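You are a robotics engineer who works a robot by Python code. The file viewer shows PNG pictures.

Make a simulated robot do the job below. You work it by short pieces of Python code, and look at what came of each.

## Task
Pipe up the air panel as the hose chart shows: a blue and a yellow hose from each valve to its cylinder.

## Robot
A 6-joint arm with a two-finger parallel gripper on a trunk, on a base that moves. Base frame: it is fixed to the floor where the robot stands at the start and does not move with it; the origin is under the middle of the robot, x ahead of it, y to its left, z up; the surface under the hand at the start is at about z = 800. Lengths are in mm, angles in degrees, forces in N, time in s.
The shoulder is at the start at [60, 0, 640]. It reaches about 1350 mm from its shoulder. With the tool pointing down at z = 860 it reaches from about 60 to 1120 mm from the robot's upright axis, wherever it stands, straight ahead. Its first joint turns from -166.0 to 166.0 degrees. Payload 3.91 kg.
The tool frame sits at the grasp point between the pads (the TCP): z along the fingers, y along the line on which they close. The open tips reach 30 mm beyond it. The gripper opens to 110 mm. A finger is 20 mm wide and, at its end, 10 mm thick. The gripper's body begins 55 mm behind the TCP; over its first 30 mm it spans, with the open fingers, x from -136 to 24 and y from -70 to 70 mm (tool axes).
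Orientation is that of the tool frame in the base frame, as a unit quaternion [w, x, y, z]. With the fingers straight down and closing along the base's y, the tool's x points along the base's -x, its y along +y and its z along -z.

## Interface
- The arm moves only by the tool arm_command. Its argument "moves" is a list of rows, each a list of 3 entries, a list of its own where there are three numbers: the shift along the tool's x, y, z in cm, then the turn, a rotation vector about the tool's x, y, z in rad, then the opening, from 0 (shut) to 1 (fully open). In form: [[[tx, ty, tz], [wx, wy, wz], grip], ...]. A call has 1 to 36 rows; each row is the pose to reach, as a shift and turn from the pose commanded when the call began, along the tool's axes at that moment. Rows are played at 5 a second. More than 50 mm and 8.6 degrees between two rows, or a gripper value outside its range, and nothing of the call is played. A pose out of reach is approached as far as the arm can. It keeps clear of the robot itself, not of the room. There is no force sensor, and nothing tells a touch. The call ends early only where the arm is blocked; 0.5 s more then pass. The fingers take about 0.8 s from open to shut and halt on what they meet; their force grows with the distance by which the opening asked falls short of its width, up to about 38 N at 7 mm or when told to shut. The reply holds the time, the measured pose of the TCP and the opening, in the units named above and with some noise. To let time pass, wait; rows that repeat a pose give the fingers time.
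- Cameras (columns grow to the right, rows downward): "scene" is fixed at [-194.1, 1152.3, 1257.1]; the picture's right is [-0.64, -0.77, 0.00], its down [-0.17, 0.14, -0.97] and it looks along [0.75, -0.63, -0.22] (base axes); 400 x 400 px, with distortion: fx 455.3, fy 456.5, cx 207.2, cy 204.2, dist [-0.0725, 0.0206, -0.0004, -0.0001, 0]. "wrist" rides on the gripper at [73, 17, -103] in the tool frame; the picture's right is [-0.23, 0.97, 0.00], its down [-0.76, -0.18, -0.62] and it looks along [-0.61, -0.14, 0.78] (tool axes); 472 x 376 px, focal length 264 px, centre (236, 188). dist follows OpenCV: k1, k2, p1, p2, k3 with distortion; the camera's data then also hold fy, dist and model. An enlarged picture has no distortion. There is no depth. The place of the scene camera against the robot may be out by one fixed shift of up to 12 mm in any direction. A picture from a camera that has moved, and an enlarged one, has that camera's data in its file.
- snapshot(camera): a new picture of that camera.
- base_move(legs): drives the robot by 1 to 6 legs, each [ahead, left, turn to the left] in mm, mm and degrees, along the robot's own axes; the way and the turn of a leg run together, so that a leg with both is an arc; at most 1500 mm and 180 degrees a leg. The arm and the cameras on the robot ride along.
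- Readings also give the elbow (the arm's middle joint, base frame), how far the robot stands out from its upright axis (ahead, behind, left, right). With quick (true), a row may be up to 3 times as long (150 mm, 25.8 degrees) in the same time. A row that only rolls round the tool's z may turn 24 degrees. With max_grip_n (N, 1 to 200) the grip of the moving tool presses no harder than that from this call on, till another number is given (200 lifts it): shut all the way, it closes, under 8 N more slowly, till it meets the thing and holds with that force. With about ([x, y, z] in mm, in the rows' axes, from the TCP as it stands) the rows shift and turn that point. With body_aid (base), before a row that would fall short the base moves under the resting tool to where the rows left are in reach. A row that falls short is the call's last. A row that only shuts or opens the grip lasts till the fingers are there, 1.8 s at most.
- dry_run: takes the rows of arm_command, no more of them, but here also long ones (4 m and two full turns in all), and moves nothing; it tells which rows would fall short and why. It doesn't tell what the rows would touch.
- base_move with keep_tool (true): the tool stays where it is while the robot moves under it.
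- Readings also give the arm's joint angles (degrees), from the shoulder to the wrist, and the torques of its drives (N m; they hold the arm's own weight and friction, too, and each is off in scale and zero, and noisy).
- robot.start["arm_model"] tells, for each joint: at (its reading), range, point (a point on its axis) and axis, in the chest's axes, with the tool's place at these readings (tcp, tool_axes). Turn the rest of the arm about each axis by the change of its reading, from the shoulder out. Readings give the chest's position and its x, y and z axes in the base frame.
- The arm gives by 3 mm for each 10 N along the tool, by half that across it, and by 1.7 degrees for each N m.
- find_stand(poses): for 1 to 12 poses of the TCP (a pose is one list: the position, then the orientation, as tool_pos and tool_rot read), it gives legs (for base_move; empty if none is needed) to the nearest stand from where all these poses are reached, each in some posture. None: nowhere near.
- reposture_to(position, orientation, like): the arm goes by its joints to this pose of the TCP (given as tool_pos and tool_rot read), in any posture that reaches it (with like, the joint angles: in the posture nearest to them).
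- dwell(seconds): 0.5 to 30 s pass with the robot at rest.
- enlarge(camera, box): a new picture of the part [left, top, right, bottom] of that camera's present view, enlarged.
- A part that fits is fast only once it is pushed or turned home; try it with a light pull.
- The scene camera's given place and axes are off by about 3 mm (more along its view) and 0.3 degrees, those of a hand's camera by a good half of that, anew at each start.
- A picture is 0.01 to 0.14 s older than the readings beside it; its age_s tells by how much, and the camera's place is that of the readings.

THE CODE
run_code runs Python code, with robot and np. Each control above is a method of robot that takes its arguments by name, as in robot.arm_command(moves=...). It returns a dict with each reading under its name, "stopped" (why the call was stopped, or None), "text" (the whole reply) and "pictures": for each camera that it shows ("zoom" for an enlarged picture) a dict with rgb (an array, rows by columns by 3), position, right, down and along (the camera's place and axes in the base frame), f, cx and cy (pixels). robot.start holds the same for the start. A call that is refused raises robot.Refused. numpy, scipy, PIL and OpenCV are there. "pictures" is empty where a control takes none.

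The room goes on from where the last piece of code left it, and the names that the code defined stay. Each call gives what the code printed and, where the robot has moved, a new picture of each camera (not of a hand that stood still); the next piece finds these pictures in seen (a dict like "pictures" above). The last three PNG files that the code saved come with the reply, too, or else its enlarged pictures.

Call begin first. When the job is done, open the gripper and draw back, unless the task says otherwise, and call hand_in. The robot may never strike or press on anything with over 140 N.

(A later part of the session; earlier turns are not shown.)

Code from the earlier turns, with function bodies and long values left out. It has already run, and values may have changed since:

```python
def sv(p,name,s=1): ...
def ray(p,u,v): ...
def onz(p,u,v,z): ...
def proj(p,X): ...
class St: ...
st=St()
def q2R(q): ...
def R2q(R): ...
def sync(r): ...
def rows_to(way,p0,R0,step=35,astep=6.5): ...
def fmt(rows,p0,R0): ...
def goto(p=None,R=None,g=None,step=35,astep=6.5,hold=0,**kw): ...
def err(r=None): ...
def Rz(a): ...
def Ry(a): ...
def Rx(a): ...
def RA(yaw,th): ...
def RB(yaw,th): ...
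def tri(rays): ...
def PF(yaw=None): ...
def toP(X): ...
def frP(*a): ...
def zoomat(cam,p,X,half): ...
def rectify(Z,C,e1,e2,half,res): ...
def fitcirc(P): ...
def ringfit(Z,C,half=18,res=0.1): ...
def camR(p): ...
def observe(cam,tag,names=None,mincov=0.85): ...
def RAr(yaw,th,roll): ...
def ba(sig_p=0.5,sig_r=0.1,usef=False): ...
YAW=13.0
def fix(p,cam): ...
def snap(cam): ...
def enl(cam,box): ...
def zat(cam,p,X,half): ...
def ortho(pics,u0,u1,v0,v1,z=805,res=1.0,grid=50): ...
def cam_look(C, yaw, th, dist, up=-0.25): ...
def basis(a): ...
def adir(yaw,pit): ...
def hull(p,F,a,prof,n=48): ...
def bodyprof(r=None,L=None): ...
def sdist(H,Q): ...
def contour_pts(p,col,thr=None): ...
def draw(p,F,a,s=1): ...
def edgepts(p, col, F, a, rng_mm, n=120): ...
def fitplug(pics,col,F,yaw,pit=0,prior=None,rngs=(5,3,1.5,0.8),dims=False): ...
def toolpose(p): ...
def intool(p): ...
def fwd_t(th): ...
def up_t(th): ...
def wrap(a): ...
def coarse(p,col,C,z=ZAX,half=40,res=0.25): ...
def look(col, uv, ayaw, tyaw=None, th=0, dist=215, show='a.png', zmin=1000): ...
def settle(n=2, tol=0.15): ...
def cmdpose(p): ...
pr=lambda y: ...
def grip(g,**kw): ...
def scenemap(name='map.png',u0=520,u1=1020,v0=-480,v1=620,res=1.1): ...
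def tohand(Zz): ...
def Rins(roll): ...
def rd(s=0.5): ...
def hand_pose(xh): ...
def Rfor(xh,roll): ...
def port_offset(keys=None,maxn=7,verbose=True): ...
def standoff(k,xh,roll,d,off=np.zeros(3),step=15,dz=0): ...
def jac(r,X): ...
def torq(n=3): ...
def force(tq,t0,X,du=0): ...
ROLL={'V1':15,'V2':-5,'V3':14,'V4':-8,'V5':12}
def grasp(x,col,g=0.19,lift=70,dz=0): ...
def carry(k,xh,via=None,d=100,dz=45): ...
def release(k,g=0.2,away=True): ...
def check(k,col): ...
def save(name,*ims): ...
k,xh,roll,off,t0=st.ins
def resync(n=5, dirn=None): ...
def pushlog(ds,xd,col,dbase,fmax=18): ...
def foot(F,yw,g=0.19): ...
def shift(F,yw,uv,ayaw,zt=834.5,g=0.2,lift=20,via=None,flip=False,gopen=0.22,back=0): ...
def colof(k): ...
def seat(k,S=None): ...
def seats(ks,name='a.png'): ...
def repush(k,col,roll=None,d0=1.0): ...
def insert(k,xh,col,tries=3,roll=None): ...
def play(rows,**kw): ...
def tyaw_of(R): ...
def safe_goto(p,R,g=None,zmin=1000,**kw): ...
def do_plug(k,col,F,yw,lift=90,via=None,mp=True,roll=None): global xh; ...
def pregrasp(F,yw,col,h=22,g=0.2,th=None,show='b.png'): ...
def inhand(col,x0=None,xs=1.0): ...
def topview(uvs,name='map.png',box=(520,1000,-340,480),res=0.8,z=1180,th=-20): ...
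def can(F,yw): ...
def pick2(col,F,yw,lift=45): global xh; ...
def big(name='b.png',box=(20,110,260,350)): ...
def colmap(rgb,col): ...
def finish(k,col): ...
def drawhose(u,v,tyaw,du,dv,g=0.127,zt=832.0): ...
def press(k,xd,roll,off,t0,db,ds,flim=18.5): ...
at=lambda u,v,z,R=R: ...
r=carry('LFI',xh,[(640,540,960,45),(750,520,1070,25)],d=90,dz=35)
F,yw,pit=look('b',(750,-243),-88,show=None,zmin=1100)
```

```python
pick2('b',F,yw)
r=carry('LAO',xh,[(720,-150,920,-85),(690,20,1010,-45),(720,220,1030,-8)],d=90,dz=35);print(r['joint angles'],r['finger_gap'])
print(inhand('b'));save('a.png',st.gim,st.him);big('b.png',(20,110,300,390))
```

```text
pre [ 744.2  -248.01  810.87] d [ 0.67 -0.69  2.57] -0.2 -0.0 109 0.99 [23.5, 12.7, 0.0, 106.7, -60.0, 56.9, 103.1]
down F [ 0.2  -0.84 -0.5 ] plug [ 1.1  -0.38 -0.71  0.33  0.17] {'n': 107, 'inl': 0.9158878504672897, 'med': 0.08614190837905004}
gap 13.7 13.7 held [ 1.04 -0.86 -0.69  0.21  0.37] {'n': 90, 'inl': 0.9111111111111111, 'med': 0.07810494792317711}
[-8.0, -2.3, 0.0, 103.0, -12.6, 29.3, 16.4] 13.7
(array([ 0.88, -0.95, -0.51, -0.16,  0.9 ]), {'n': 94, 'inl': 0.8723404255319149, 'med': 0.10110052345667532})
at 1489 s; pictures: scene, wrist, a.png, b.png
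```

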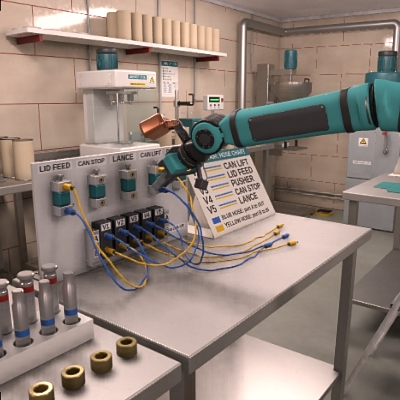

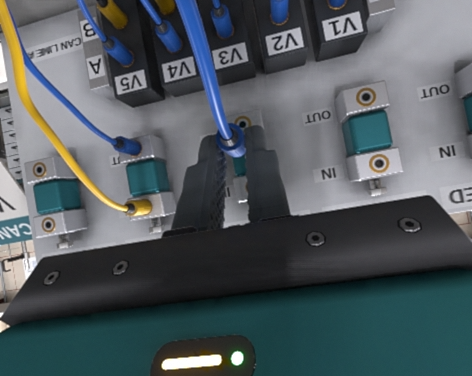

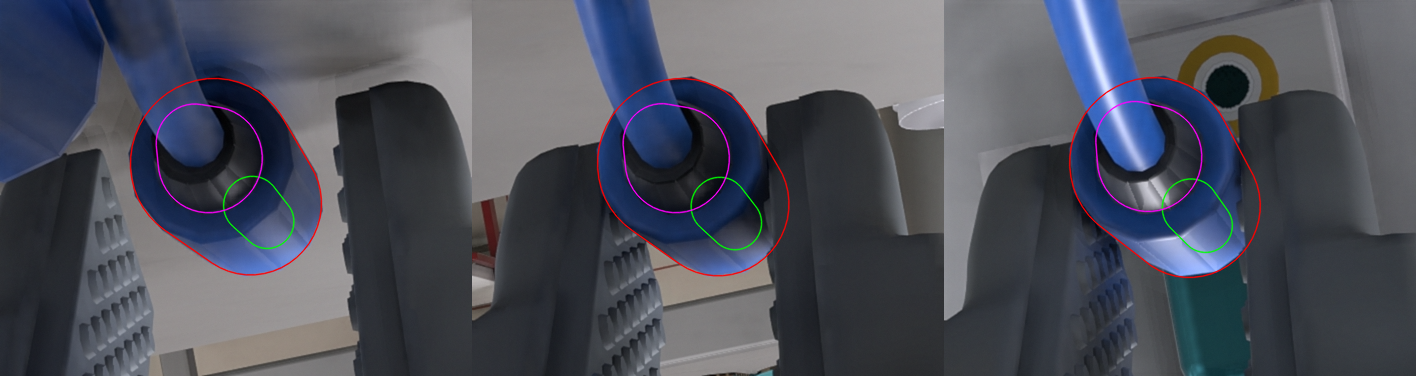

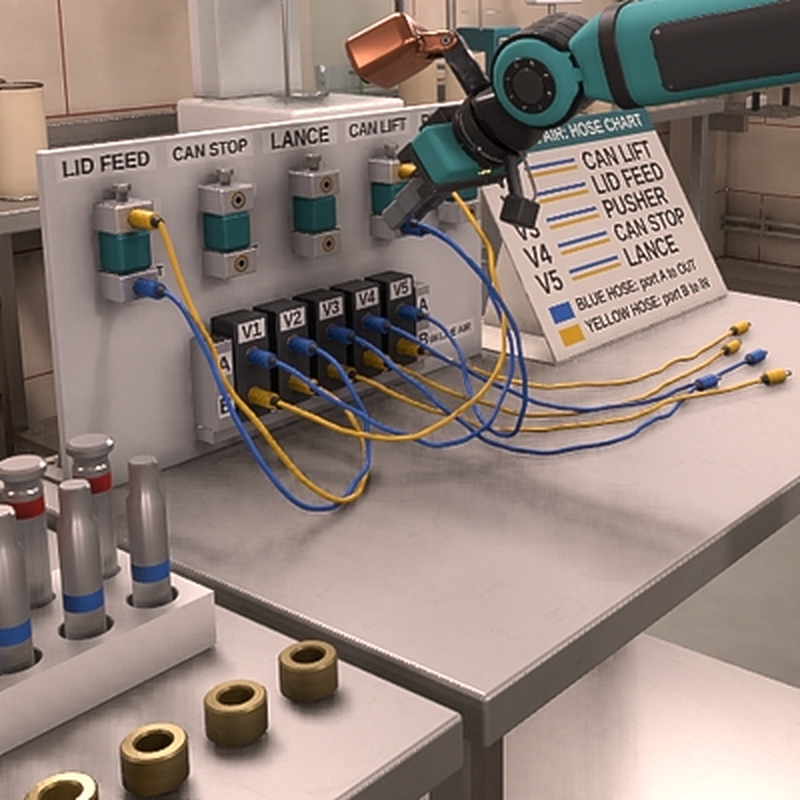

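```python
finish('LAO','b')
safe_goto(frP(640,-100,1150),RA(YAW-45,10),g=0.3,zmin=1150);scenemap()
```

```text
in hand [ 0.85 -1.   -0.48 -0.31  1.01] 93 0.83 13.7 [-7.7, 0.6, 0.0, 101.1, -12.5, 28.3, 16.1]
offs [[0.1, -0.5, 0.4], [0.0, -0.6, 0.2], [0.5, -0.7, 0.6], [0.0, -0.6, 0.9], [2.1, 0.6, 0.3], [1.7, 0.7, 0.6]]
[d12.5 F-0,-0,-0 g13.7,0.5,0.6 ] [d10.0 F-1,-2,1 g11.1,1.3,-0.2 ] [d7.5 F-3,-2,1 g9.4,1.2,-0.2 ] [d5.0 F-3,-2,1 g6.4,1.3,-0.2 ] 
  loose [ 1.98 -1.7   5.03  0.61  2.33] 95 0.89
[d2.0 F-6,-1,1 g6.2,0.9,0.4 ] [d-1.0 F-10,-1,-0 g4.7,1.0,0.4 ] [d-3.0 F-8,-2,0 g1.8,1.0,0.3 ] [d-4.5 F-9,-2,0 g0.6,1.0,0.3 ] [d-5.5 F-11,-3,0 g0.2,1.0,0.3 ] [d-6.5 F-15,-3,0 g0.4,1.0,0.3 ] [d-7.5 F-18,-2,0 g0.4,1.1,0.3 ] [d-8.5 F-21,-3,1 g0.2,1.1,0.3 ] [d-3.5 F-10,-2,2 g0.4,1.1,0.2 ] [d1.2 F1,-3,2 g0.7,1.3,0.3 ] [d2.0 F4,-4,0 g0.8,1.4,0.4 ] [d-7.0 F-17,-3,1 g0.1,1.0,0.3 ] [d-8.0 F-21,-3,1 g0.1,1.0,0.3 ] 
held True
at 1544 s; pictures: scene, wrist, a.png, b.png, map.png
```

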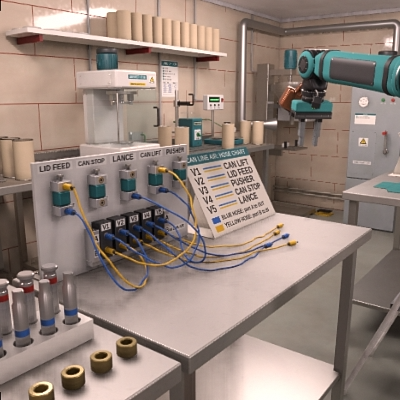

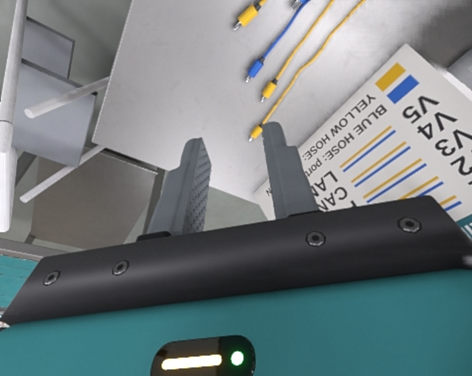

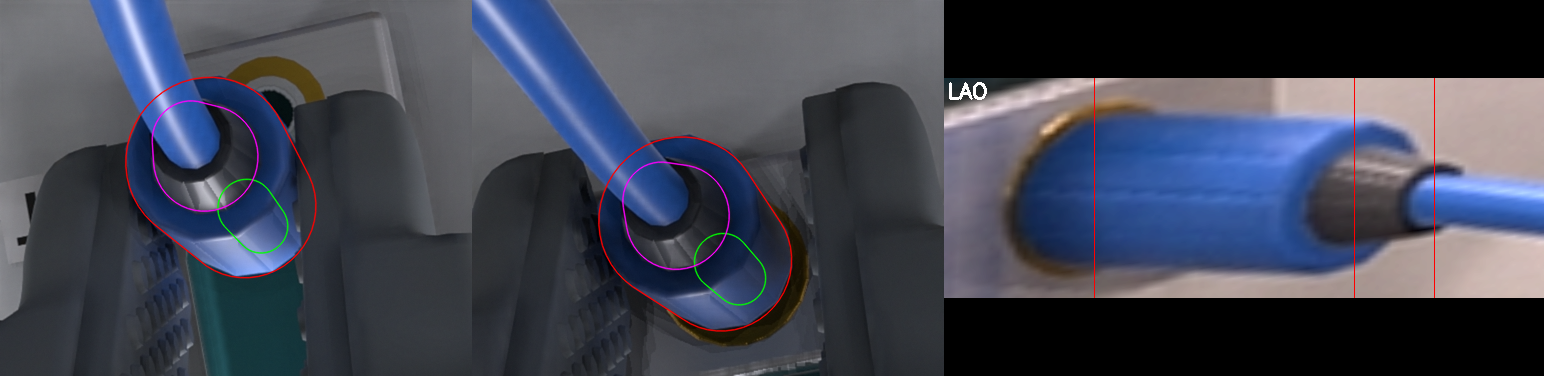

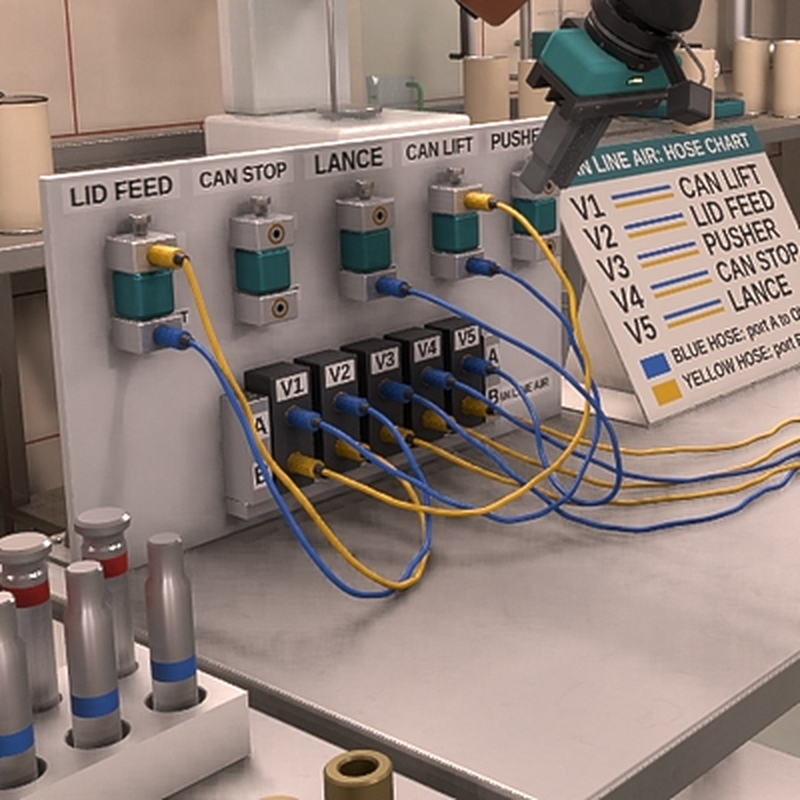

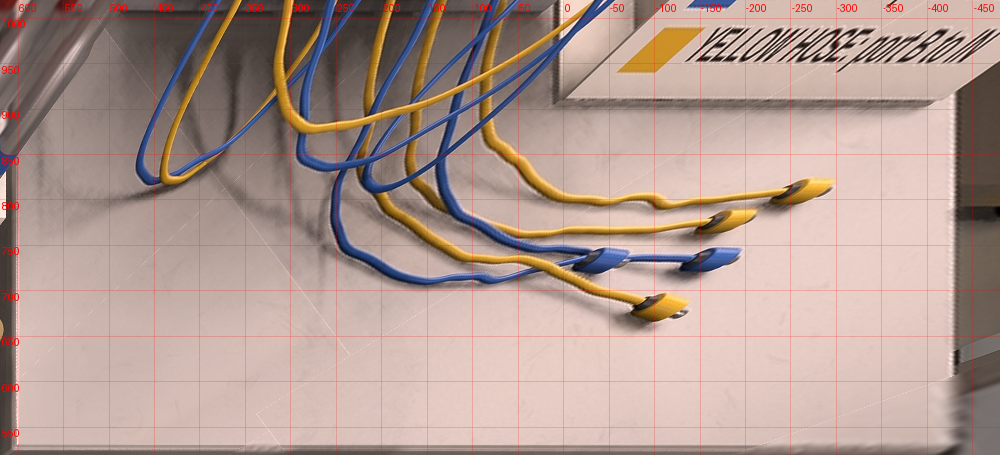

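```python
F,yw,pit=look('b',(734,-160),-90,show=None,zmin=1100)
fi=foot(F,yw);assert can(F,yw)
pick2('b',F,yw)
r=carry('CSO',xh,[(690,-60,920,-85),(650,130,990,-45),(705,340,1025,-8)],d=90,dz=35);print(r['joint angles'],r['finger_gap'])
print(inhand('b'));save('a.png',fi,st.him);big('b.png',(20,110,300,390))
```

```text
look [ 730.27 -175.47  808.26] yaw -92.0 pit -0.8 {'n': 104, 'inl': 0.9903846153846154, 'med': 0.05489414272514617} area 395
every row is in reach
pre [ 729.1  -176.46  809.52] d [ 1.03 -1.13  1.26] -0.5 -0.9 109 0.96 [18.0, 8.7, 0.0, 111.8, -60.0, 59.1, 106.4]
down F [-0.27  0.17  0.23] plug [1.16 0.45 0.35 0.32 0.54] {'n': 108, 'inl': 0.9629629629629629, 'med': 0.07213210730841492}
gap 13.6 13.5 held [ 1.08 -0.9   0.89  0.09  1.23] {'n': 87, 'inl': 0.9655172413793104, 'med': 0.08084607041467508}
[-18.6, 0.1, 0.0, 100.4, -25.3, 33.7, 33.4] 13.6
(array([ 0.88, -0.92,  1.09, -0.03,  1.65]), {'n': 89, 'inl': 0.8314606741573034, 'med': 0.09336519205495386})
at 1568 s; pictures: scene, wrist, a.png, b.png
```

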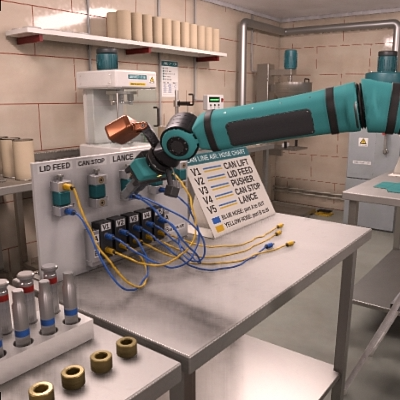

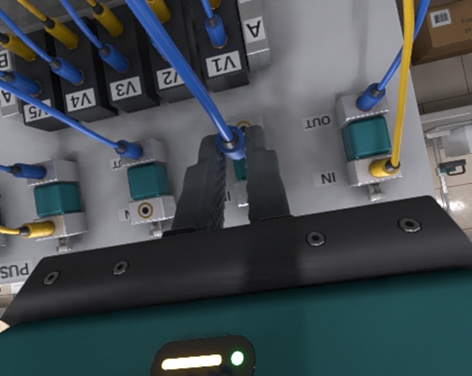

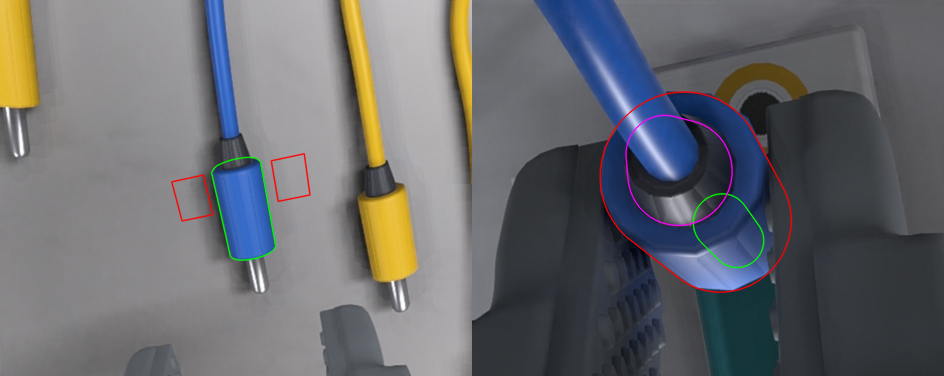

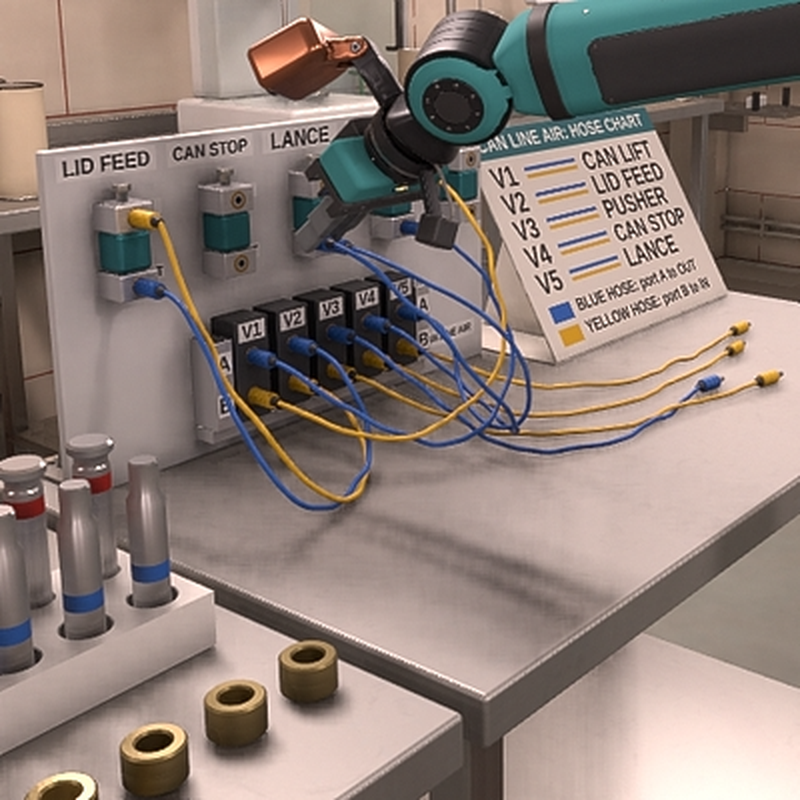

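```python
assert finish('CSO','b')
safe_goto(frP(640,-100,1150),RA(YAW-45,10),g=0.3,zmin=1150);scenemap()
```

```text
in hand [ 0.87 -0.94  1.11 -0.12  1.61] 89 0.82 13.5 [-17.8, 2.9, 0.0, 98.3, -24.8, 32.7, 32.7]
offs [[3.5, -3.2, 1.0], [0.3, -1.3, 0.9], [-0.2, -1.4, 1.1], [-0.2, -1.5, 1.1]]
[d12.5 F1,-0,-0  ] [d10.0 F-0,0,-2  ] [d7.5 F-2,1,-3  ] [d5.0 F-1,1,-3  ] 
  loose [ 1.82 -0.39  3.91 -0.05  5.12] 98 0.99
[d2.0 F-9,0,2  ] [d-1.0 F-13,2,1  ] [d-3.0 F-14,2,3  ] [d-4.5 F-14,3,3  ] [d-5.5 F-14,4,3  ] [d-6.5 F-17,2,3  ] [d-7.5 F-18,2,3  ] [d-8.5 F-21,2,2  ] [d-3.5 F-9,3,3  ] [d0.8 F1,3,3  ] [d1.6 F4,4,3  ] [d-7.0 F-17,2,2  ] [d-8.0 F-21,2,2  ] 
held True
at 1622 s; pictures: scene, wrist, a.png, b.png, map.png
```

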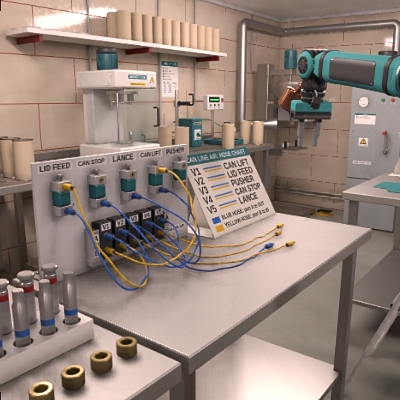

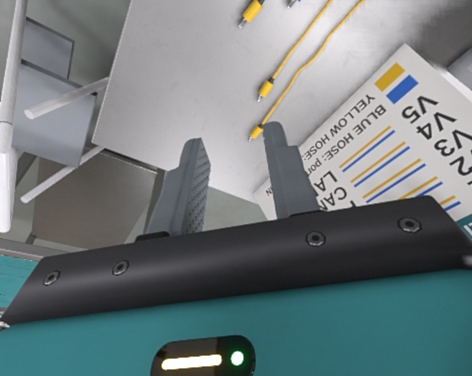

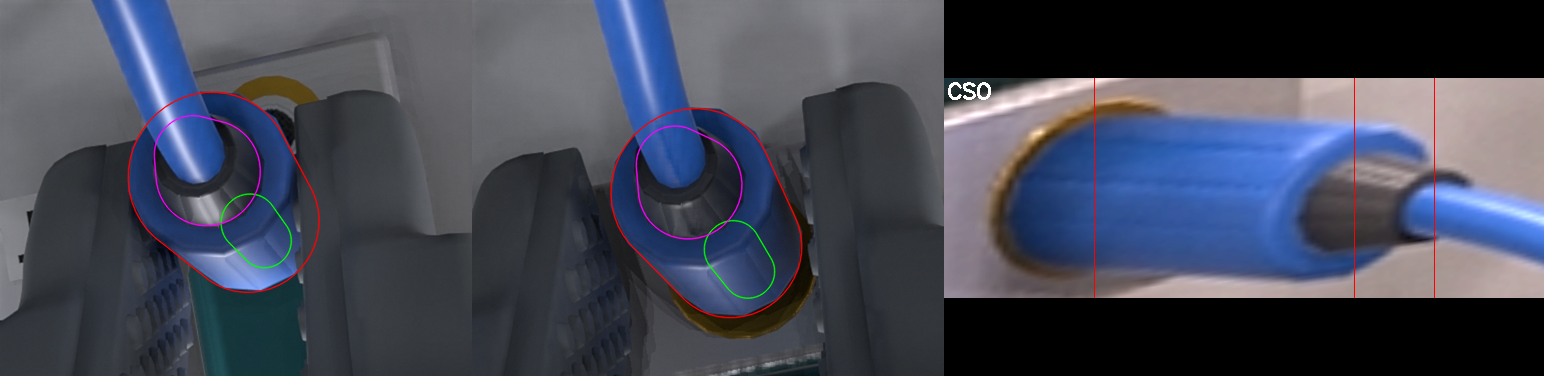

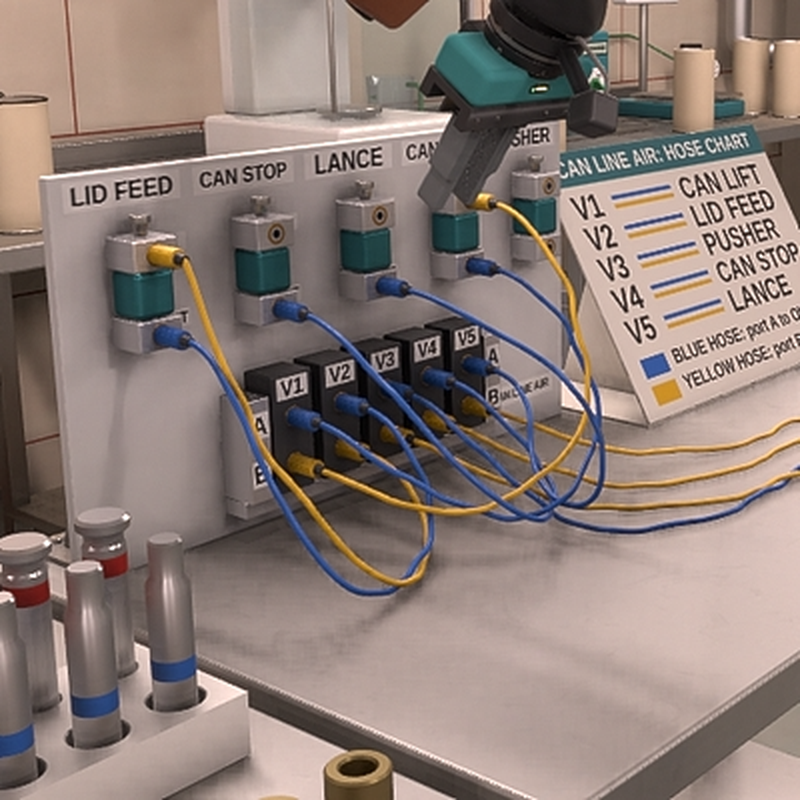

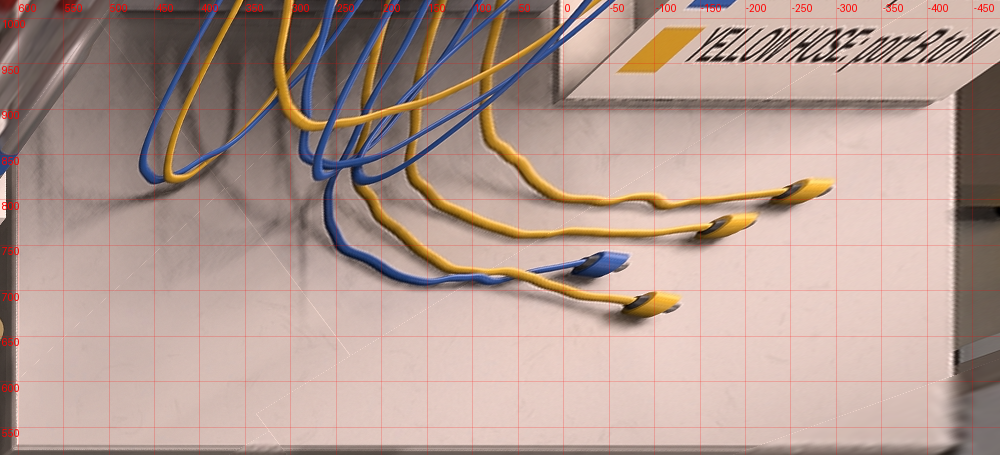

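```python
def robust(offs):
    A=np.array(offs);m=np.median(A,0);ok=np.linalg.norm(A-m,axis=1)<2.2
    return A[ok].mean(0) if ok.any() else m
def insert(k,xh,col,tries=3,roll=None):
    roll=ROLL.get(k[:2],0) if roll is None else roll;st.track=True
    standoff(k,xh,roll,60,dz=24);rd();st.track=False
    e,er=err()
    if np.linalg.norm(er)>0.5 or np.linalg.norm(e)>3.5: print('resync',resync(3));standoff(k,xh,roll,60,dz=24);rd()
    x2,q=inhand(col,xh);print('in hand',x2,q['n'],round(q['inl'],2),st.last['finger_gap'],st.last['joint angles']);him=st.him
    if q['inl']>0.7 and q['n']>55: xh=x2
    offs=[];off=np.zeros(3)
    for d,dz in((48,32),(38,30),(30,28),(26,26),(22,24),(26,0),(21,0)):
        standoff(k,xh,roll,d,off,dz=dz);rd();o=port_offset(verbose=False,maxn=4)
        if o is not None: offs.append(o);off=robust(offs)
    print('offs',np.array([toP(o) for o in offs]).round(1).tolist())
    assert len(offs)>=2 and np.linalg.norm(off)<6
    for tr in range(tries):
        standoff(k,xh,roll,19,off);t0=torq(4)
        d,f,g=press(k,xh,roll,off,t0,19,(12.5,10,7.5),6)
        if -f[0]<=6:
            d,f,g=press(k,xh,roll,off,t0,19,(4.5,),9)
            if -f[0]<=9: break
        print('blocked, backing off')
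    else:
        standoff(k,xh,roll,30,off);raise RuntimeError('jam')
    grip(0.19);xd=np.r_[2,-0.8,5,0,0];standoff(k,xd,roll,6,off,step=4);rd()
    x3,q=inhand(col,xd,xs=2);print('\n  loose',x3,q['n'],round(q['inl'],2));st.him=np.hstack([him,st.him]);st.ins=(k,xd,roll,off,t0)
    assert q['inl']>0.5 and q['n']>50 and abs(x3[2]-5)<3.5 and abs(x3[1]+0.8)<2.5
    t0=torq(3);gp=grip(0);assert 12<gp<14.6
    dmax,f,g=press(k,xd,roll,off,t0,6,(2,-1,-3,-4.5,-5.5,-6.5,-7.5,-8.5,-9.5))
    d,f,g=press(k,xd,roll,off,t0,6,(dmax+5,));dn=float(np.clip(d-f[0]/3.0,-5,3))
    d,f,g=press(k,xd,roll,off,t0,6,dn+np.array([1.2,2.0,2.7]));held=f[0]>4
    press(k,xd,roll,off,t0,6,(dmax+1.5,dmax+0.5,dmax-0.3),17);print()
    standoff(k,xd,roll,dn-1,off,step=3);st.ins=(k,xd,roll,off,t0)
    return held
F,yw,pit=look('y',(772,-180),-85,show=None,zmin=1100)
fi=foot(F,yw);assert can(F,yw)
pick2('y',F,yw)
r=carry('CSI',xh,[(710,-70,920,-85),(670,130,1010,-45),(730,340,1075,-8)],d=85,dz=30);print(r['joint angles'],r['finger_gap'])
print(inhand('y'));save('a.png',fi,st.him);big('b.png',(20,110,300,390))
```

```text
look [ 769.1  -191.71  808.42] yaw -86.6 pit -0.6 {'n': 104, 'inl': 0.9519230769230769, 'med': 0.10500088934843246} area 381
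every row is in reach
pre [ 768.93 -192.7   809.55] d [ 0.98 -0.23  1.13] -0.4 -1.0 109 0.96 [18.9, 10.8, 0.0, 109.2, -61.6, 54.7, 102.8]
down F [ 0.44  0.26 -0.07] plug [ 1.2  -0.37  0.43  0.33 -0.09] {'n': 97, 'inl': 0.9484536082474226, 'med': 0.10257409817156443}
gap 13.6 13.6 held [ 1.12 -0.79  0.55  0.34  0.57] {'n': 86, 'inl': 0.9186046511627907, 'med': 0.12482694639589412}
[-18.6, 0.1, 0.0, 94.9, -23.4, 38.1, 30.7] 13.6
(array([ 0.95, -0.79,  0.61,  0.11,  0.68]), {'n': 82, 'inl': 0.8536585365853658, 'med': 0.1030157709055037})
at 1647 s; pictures: scene, wrist, a.png, b.png
```

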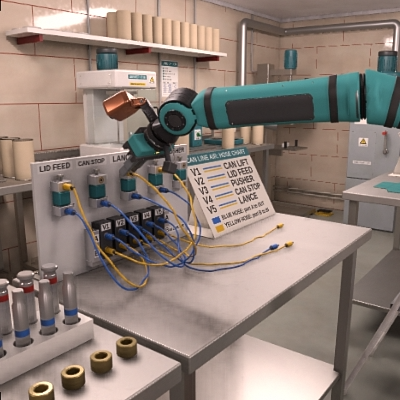

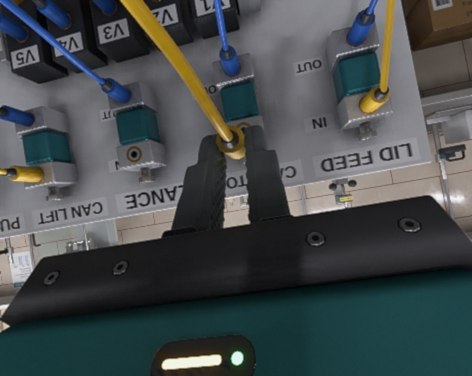

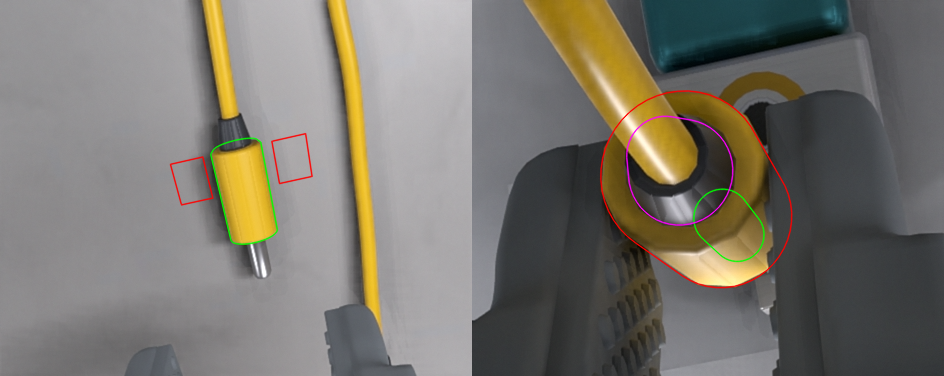

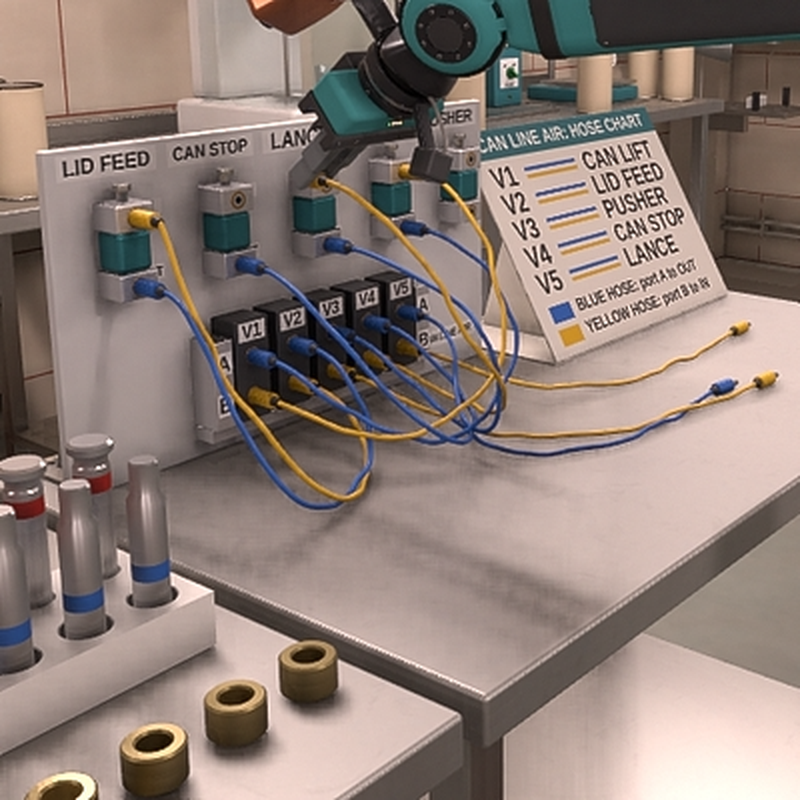

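```python
assert finish('CSI','y')
safe_goto(frP(640,-100,1150),RA(YAW-45,10),g=0.3,zmin=1150);scenemap()
```

```text
in hand [ 0.96 -0.79  0.63  0.11  0.79] 85 0.85 13.6 [-17.9, 2.4, 0.0, 92.9, -22.8, 37.5, 29.9]
offs [[0.3, -0.4, 0.8], [0.5, -0.4, 0.9], [0.3, -0.3, 1.2], [1.1, -0.1, 0.9], [0.7, -0.1, 1.0], [2.5, -1.7, 0.6], [2.6, -1.1, 1.0]]
[d12.5 F-0,-0,-0 g13.4,-1.5,-0.5 ] [d10.0 F-2,1,-1 g11.2,-1.1,-0.3 ] [d7.5 F-3,0,0 g9.1,-1.1,-0.4 ] [d4.5 F-4,-0,-1 g7.1,-1.2,-0.5 ] 
  loose [1.85 0.08 6.03 3.06 8.74] 106 0.84
[d2.0 F-8,-0,2 g6.8,-1.3,-1.0 ] [d-1.0 F-9,-0,1 g3.3,-1.3,-1.2 ] [d-3.0 F-10,0,0 g1.5,-1.3,-1.3 ] [d-4.5 F-12,1,-0 g1.2,-1.2,-1.2 ] [d-5.5 F-14,1,-1 g1.4,-1.3,-1.3 ] [d-6.5 F-18,0,1 g1.2,-1.2,-1.3 ] [d-7.5 F-21,-1,1 g1.7,-1.5,-1.4 ] [d-2.5 F-10,1,2 g1.1,-1.2,-1.2 ] [d1.9 F4,0,2 g1.4,-1.4,-1.0 ] [d-6.0 F-16,-0,-1 g1.1,-1.2,-1.4 ] [d-7.0 F-18,0,-1 g1.0,-1.2,-1.3 ] [d-7.8 F-22,1,-0 g1.0,-1.2,-1.3 ] 
held True
at 1700 s; pictures: scene, wrist, a.png, b.png, map.png
```

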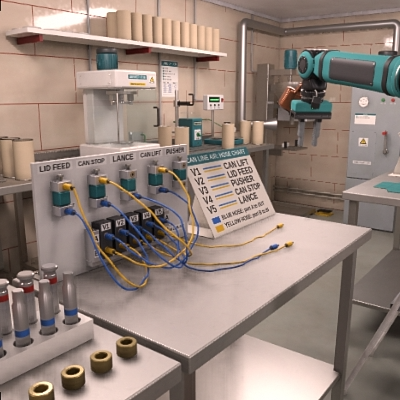

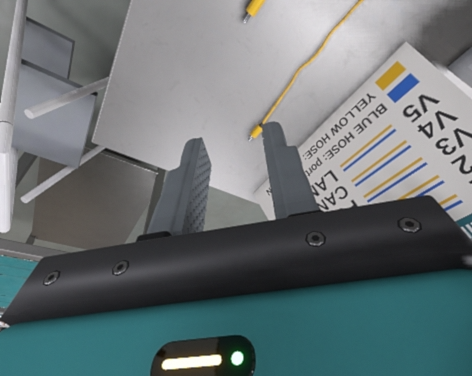

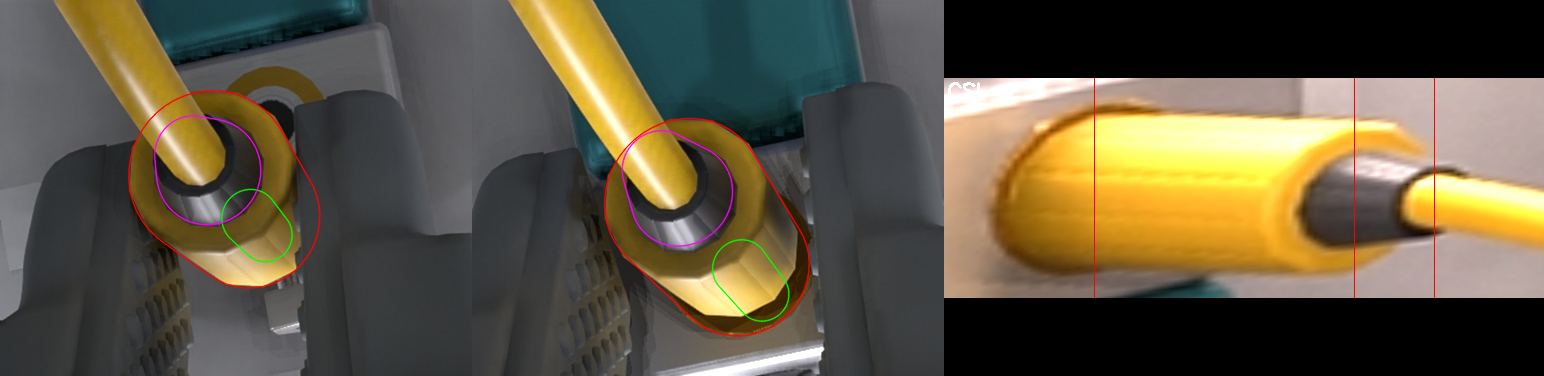

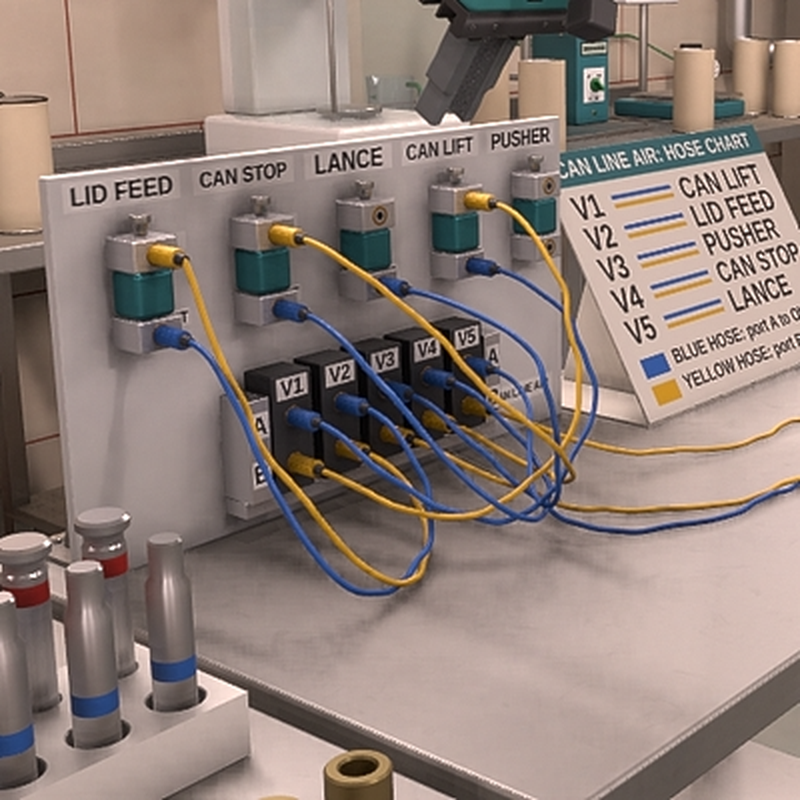

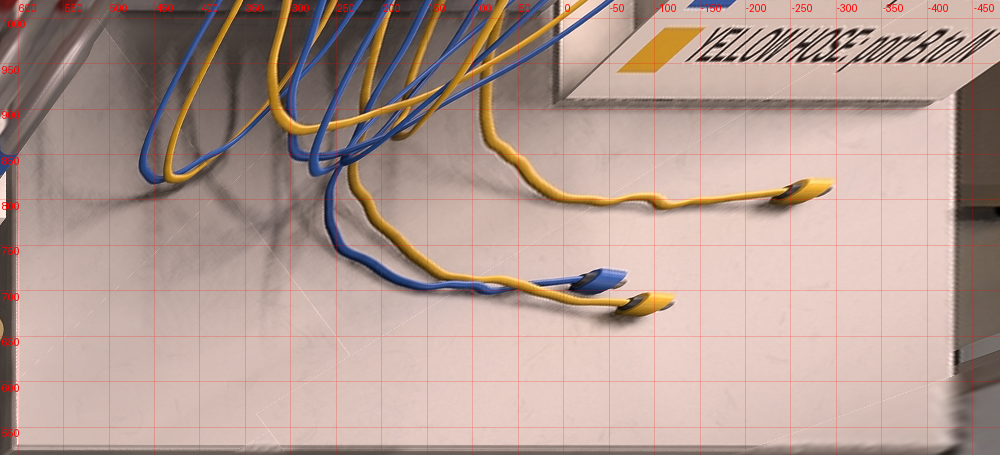

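```python
F,yw,pit=look('y',(807,-266),-85,show=None,zmin=1100)
fi=foot(F,yw);assert can(F,yw)
pick2('y',F,yw)
r=carry('LAI',xh,[(760,-160,920,-85),(690,20,1020,-45),(720,220,1080,-8)],d=85,dz=30);print(r['joint angles'],r['finger_gap'])
print(inhand('y'));save('a.png',fi,st.him);big('b.png',(20,110,300,390))
```

```text
look [ 805.24 -276.11  808.75] yaw -91.1 pit 0.1 {'n': 104, 'inl': 0.9519230769230769, 'med': 0.10598749894714417} area 386
every row is in reach
pre [ 805.76 -276.95  808.79] d [0.83 0.53 0.04] -0.3 -0.8 109 0.95 [23.7, 17.7, 0.0, 99.5, -59.8, 55.8, 99.8]
down F [-0.11 -0.13 -0.31] plug [ 1.21  0.37  0.01  0.2  -0.08] {'n': 101, 'inl': 0.9504950495049505, 'med': 0.09551408683762452}
gap 13.3 13.3 held [ 1.13 -0.79  0.06  0.34  0.63] {'n': 85, 'inl': 0.8470588235294118, 'med': 0.11984536719662486}
[-7.9, -2.3, 0.0, 97.3, -10.4, 35.2, 13.5] 13.3
(array([ 1.01, -0.78,  0.17,  0.05,  1.02]), {'n': 91, 'inl': 0.8461538461538461, 'med': 0.0943774052840058})
at 1725 s; pictures: scene, wrist, a.png, b.png
```

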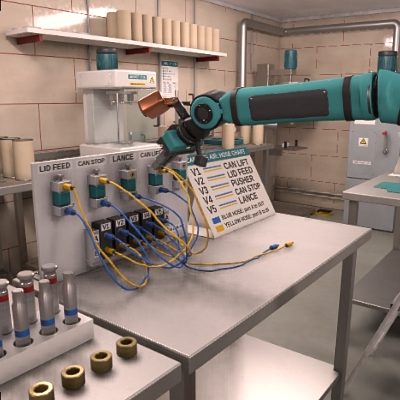

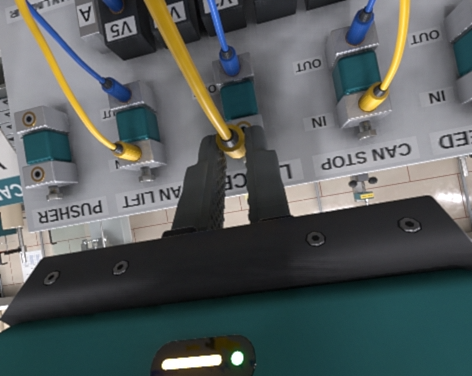

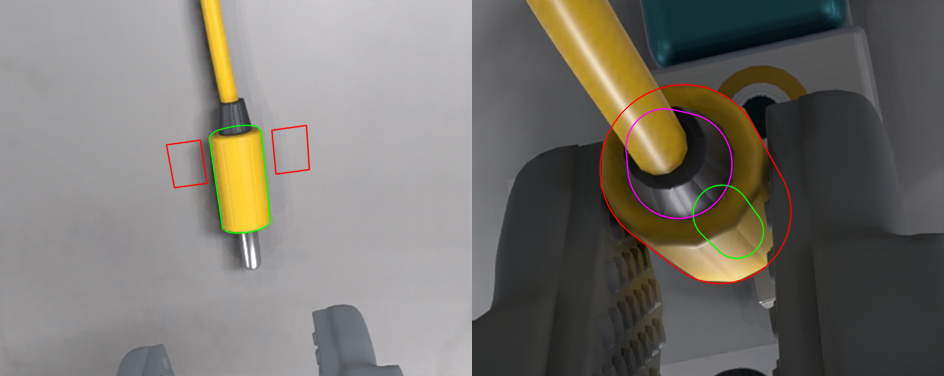

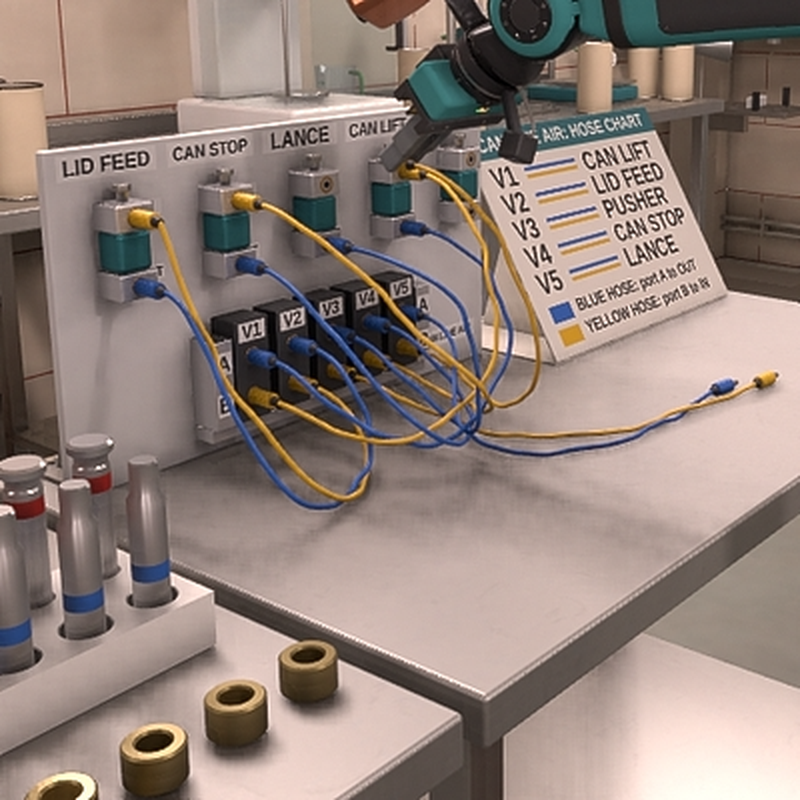

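```python
assert finish('LAI','y')
safe_goto(frP(640,-100,1150),RA(YAW-45,10),g=0.3,zmin=1150)
F,yw,pit=look('y',(685,-90),-92,show=None,zmin=1100)
save('c.png',st.lookim,foot(F,yw))
```

```text
in hand [ 0.96 -0.83  0.14  0.    0.87] 85 0.76 13.3 [-7.6, 0.2, 0.0, 95.2, -10.1, 34.7, 13.1]
offs [[1.6, -1.3, -0.2], [1.8, -0.8, -0.3], [1.7, -0.6, 0.2], [1.6, -1.2, 0.0], [2.0, -1.2, 0.5]]
[d12.5 F-1,-1,1  ] [d10.0 F-3,-0,2  ] [d7.5 F-3,-1,2  ] [d4.5 F-5,-0,2  ] 
  loose [ 1.88 -0.9   7.05  1.8   4.39] 107 0.74
[d2.0 F-7,-2,-1  ] [d-1.0 F-6,-1,-4  ] [d-3.0 F-6,-2,-3  ] [d-4.5 F-12,-1,-1  ] [d-5.5 F-15,-1,-2  ] [d-6.5 F-15,-1,-2  ] [d-7.5 F-19,-0,-2  ] [d-2.5 F-7,-0,1  ] [d1.2 F3,-0,0  ] [d2.0 F5,-2,1  ] [d-6.0 F-15,-1,-1  ] [d-7.0 F-17,-2,-1  ] [d-7.8 F-21,-2,-1  ] 
held True
look [ 680.13 -103.04  808.5 ] yaw -94.8 pit -0.7 {'n': 104, 'inl': 0.9903846153846154, 'med': 0.1182599788301146} area 386
at 1783 s; pictures: scene, wrist, a.png, b.png, c.png
```

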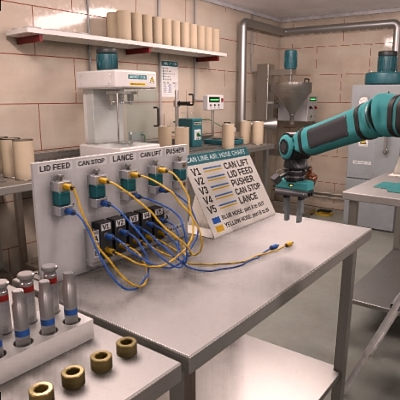

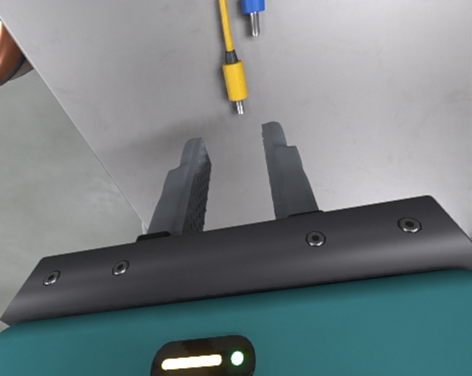

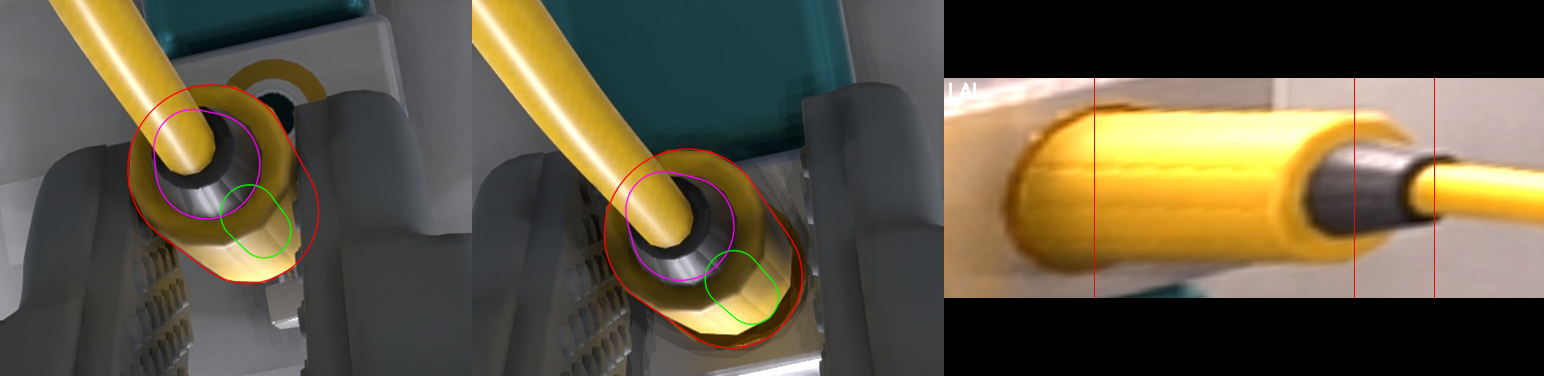

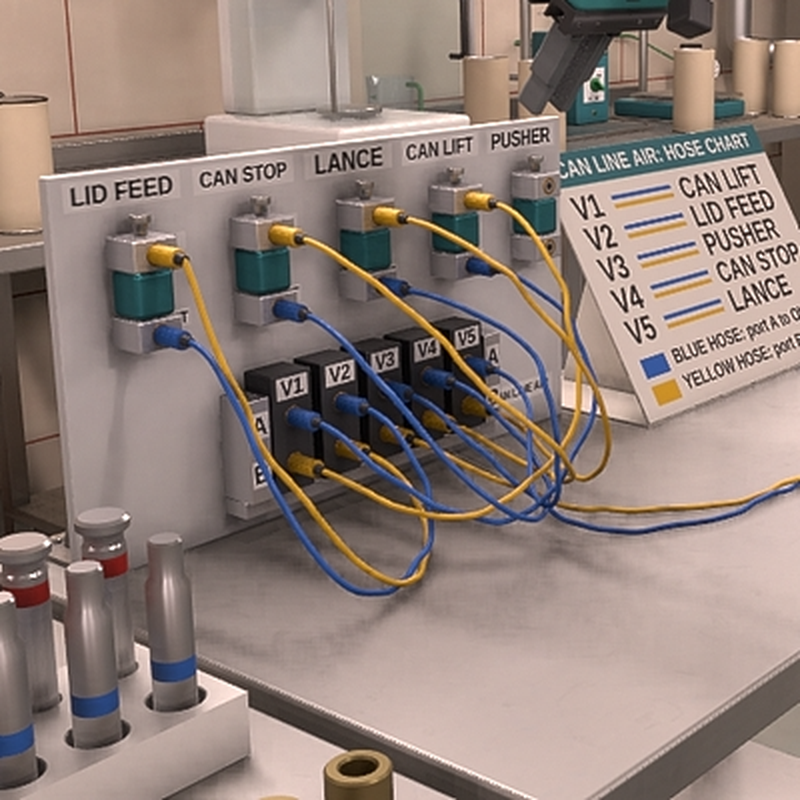

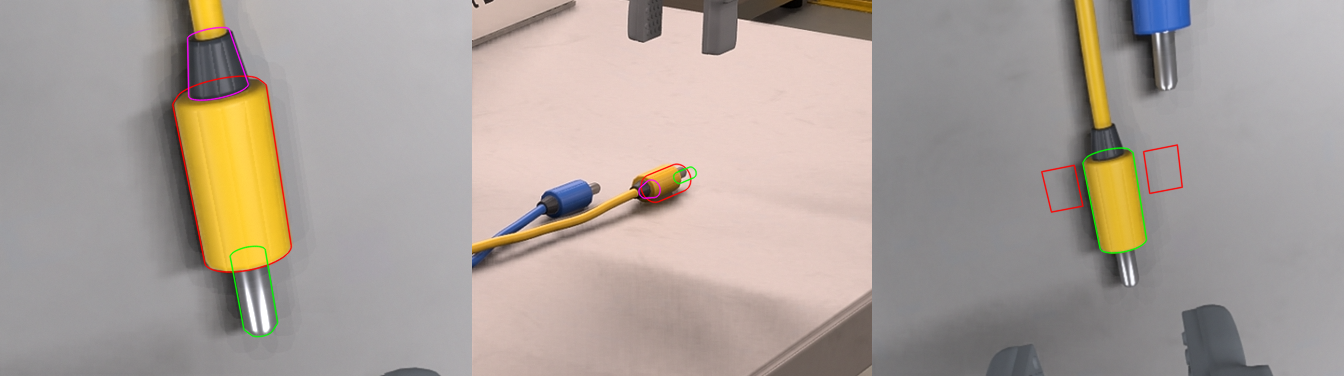

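```python
shift(F,yw,(780,-135),-95,zt=832.5,lift=60,via=[(690,-88,75,-95),(780,-125,70,-92)])
goto(st.p+[0,0,120]);rd(1)
F,yw,pit=look('b',(712,-42),-88,show=None,zmin=1020)
save('a.png',st.lookim,foot(F,yw));sv(enl('scene',[170,190,330,300]),'b.png',2);can(F,yw)
```

```text
gap 13.5
gap 13.5
Traceback (most recent call last):
  File "code86", line 3, in <module>
    F,yw,pit=look('b',(712,-42),-88,show=None,zmin=1020)
             ~~~~^^^^^^^^^^^^^^^^^^^^^^^^^^^^^^^^^^^^^^^
  File "code19", line 29, in look
    W=snap('wrist');Zz=zat('wrist',W,C,55);c,yw,area=coarse(Zz,col,C)
                                           ^^^^^^^^^
TypeError: cannot unpack non-iterable NoneType object
at 1800 s; pictures: scene, wrist, 4551_zoom.png
```

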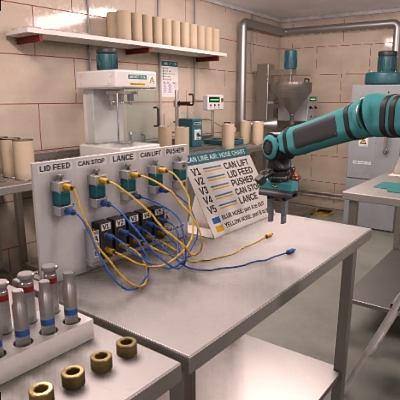

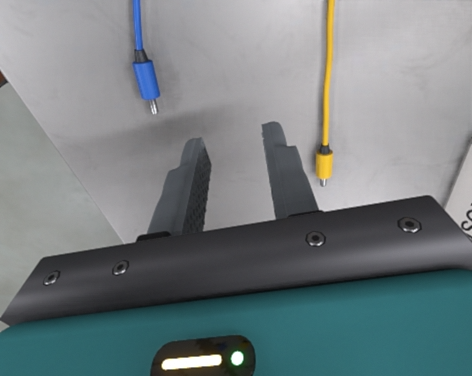

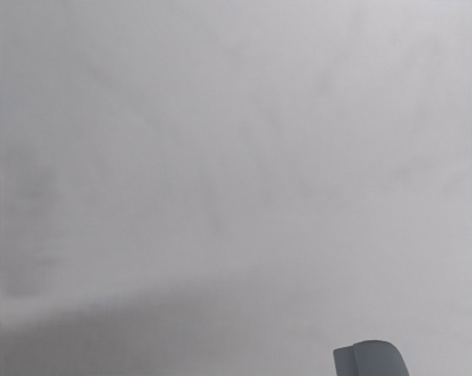

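```python
W=snap('wrist');c1=toP(onz(W,146,79,808));rd(1.5);W=snap('wrist');c2,_,_=coarse(W,'b',frP(c1));print(c1,toP(c2))
F,yw,pit=look('b',toP(c2)[:2],-92,show=None,zmin=950)
fi=foot(F,yw);assert can(F,yw)
pick2('b',F,yw)
r=carry('PUO',xh,[(680,-10,930,-80),(740,20,1010,-40)],d=90,dz=35);print(r['joint angles'],r['finger_gap'])
print(inhand('b'));save('a.png',fi,st.him);big('b.png',(20,110,300,390))
```

```text
[646.24 -30.38 808.  ] [645.96 -32.41 807.5 ]
look [644.18 -43.59 808.51] yaw -98.1 pit -0.2 {'n': 104, 'inl': 0.9903846153846154, 'med': 0.051746959659926504} area 397
every row is in reach
pre [642.96 -43.81 808.51] d [ 0.39 -1.18 -0.  ] -0.1 -0.5 105 1.0 [7.3, 0.5, 0.0, 121.7, -55.4, 70.8, 116.4]
down F [0.23 0.1  1.9 ] plug [1.16 0.49 0.39 0.06 0.33] {'n': 102, 'inl': 0.9215686274509803, 'med': 0.08019668543461973}
gap 13.4 13.4 held [ 1.05 -0.9   0.77  0.67  0.62] {'n': 88, 'inl': 0.9318181818181818, 'med': 0.14154257692453664}
[14.4, -1.2, 0.0, 102.0, 21.5, 31.1, -28.0] 13.3
(array([ 0.88, -0.82,  0.79,  0.39,  0.87]), {'n': 90, 'inl': 0.9444444444444444, 'med': 0.09657251230838812})
at 1821 s; pictures: scene, wrist, a.png, b.png
```

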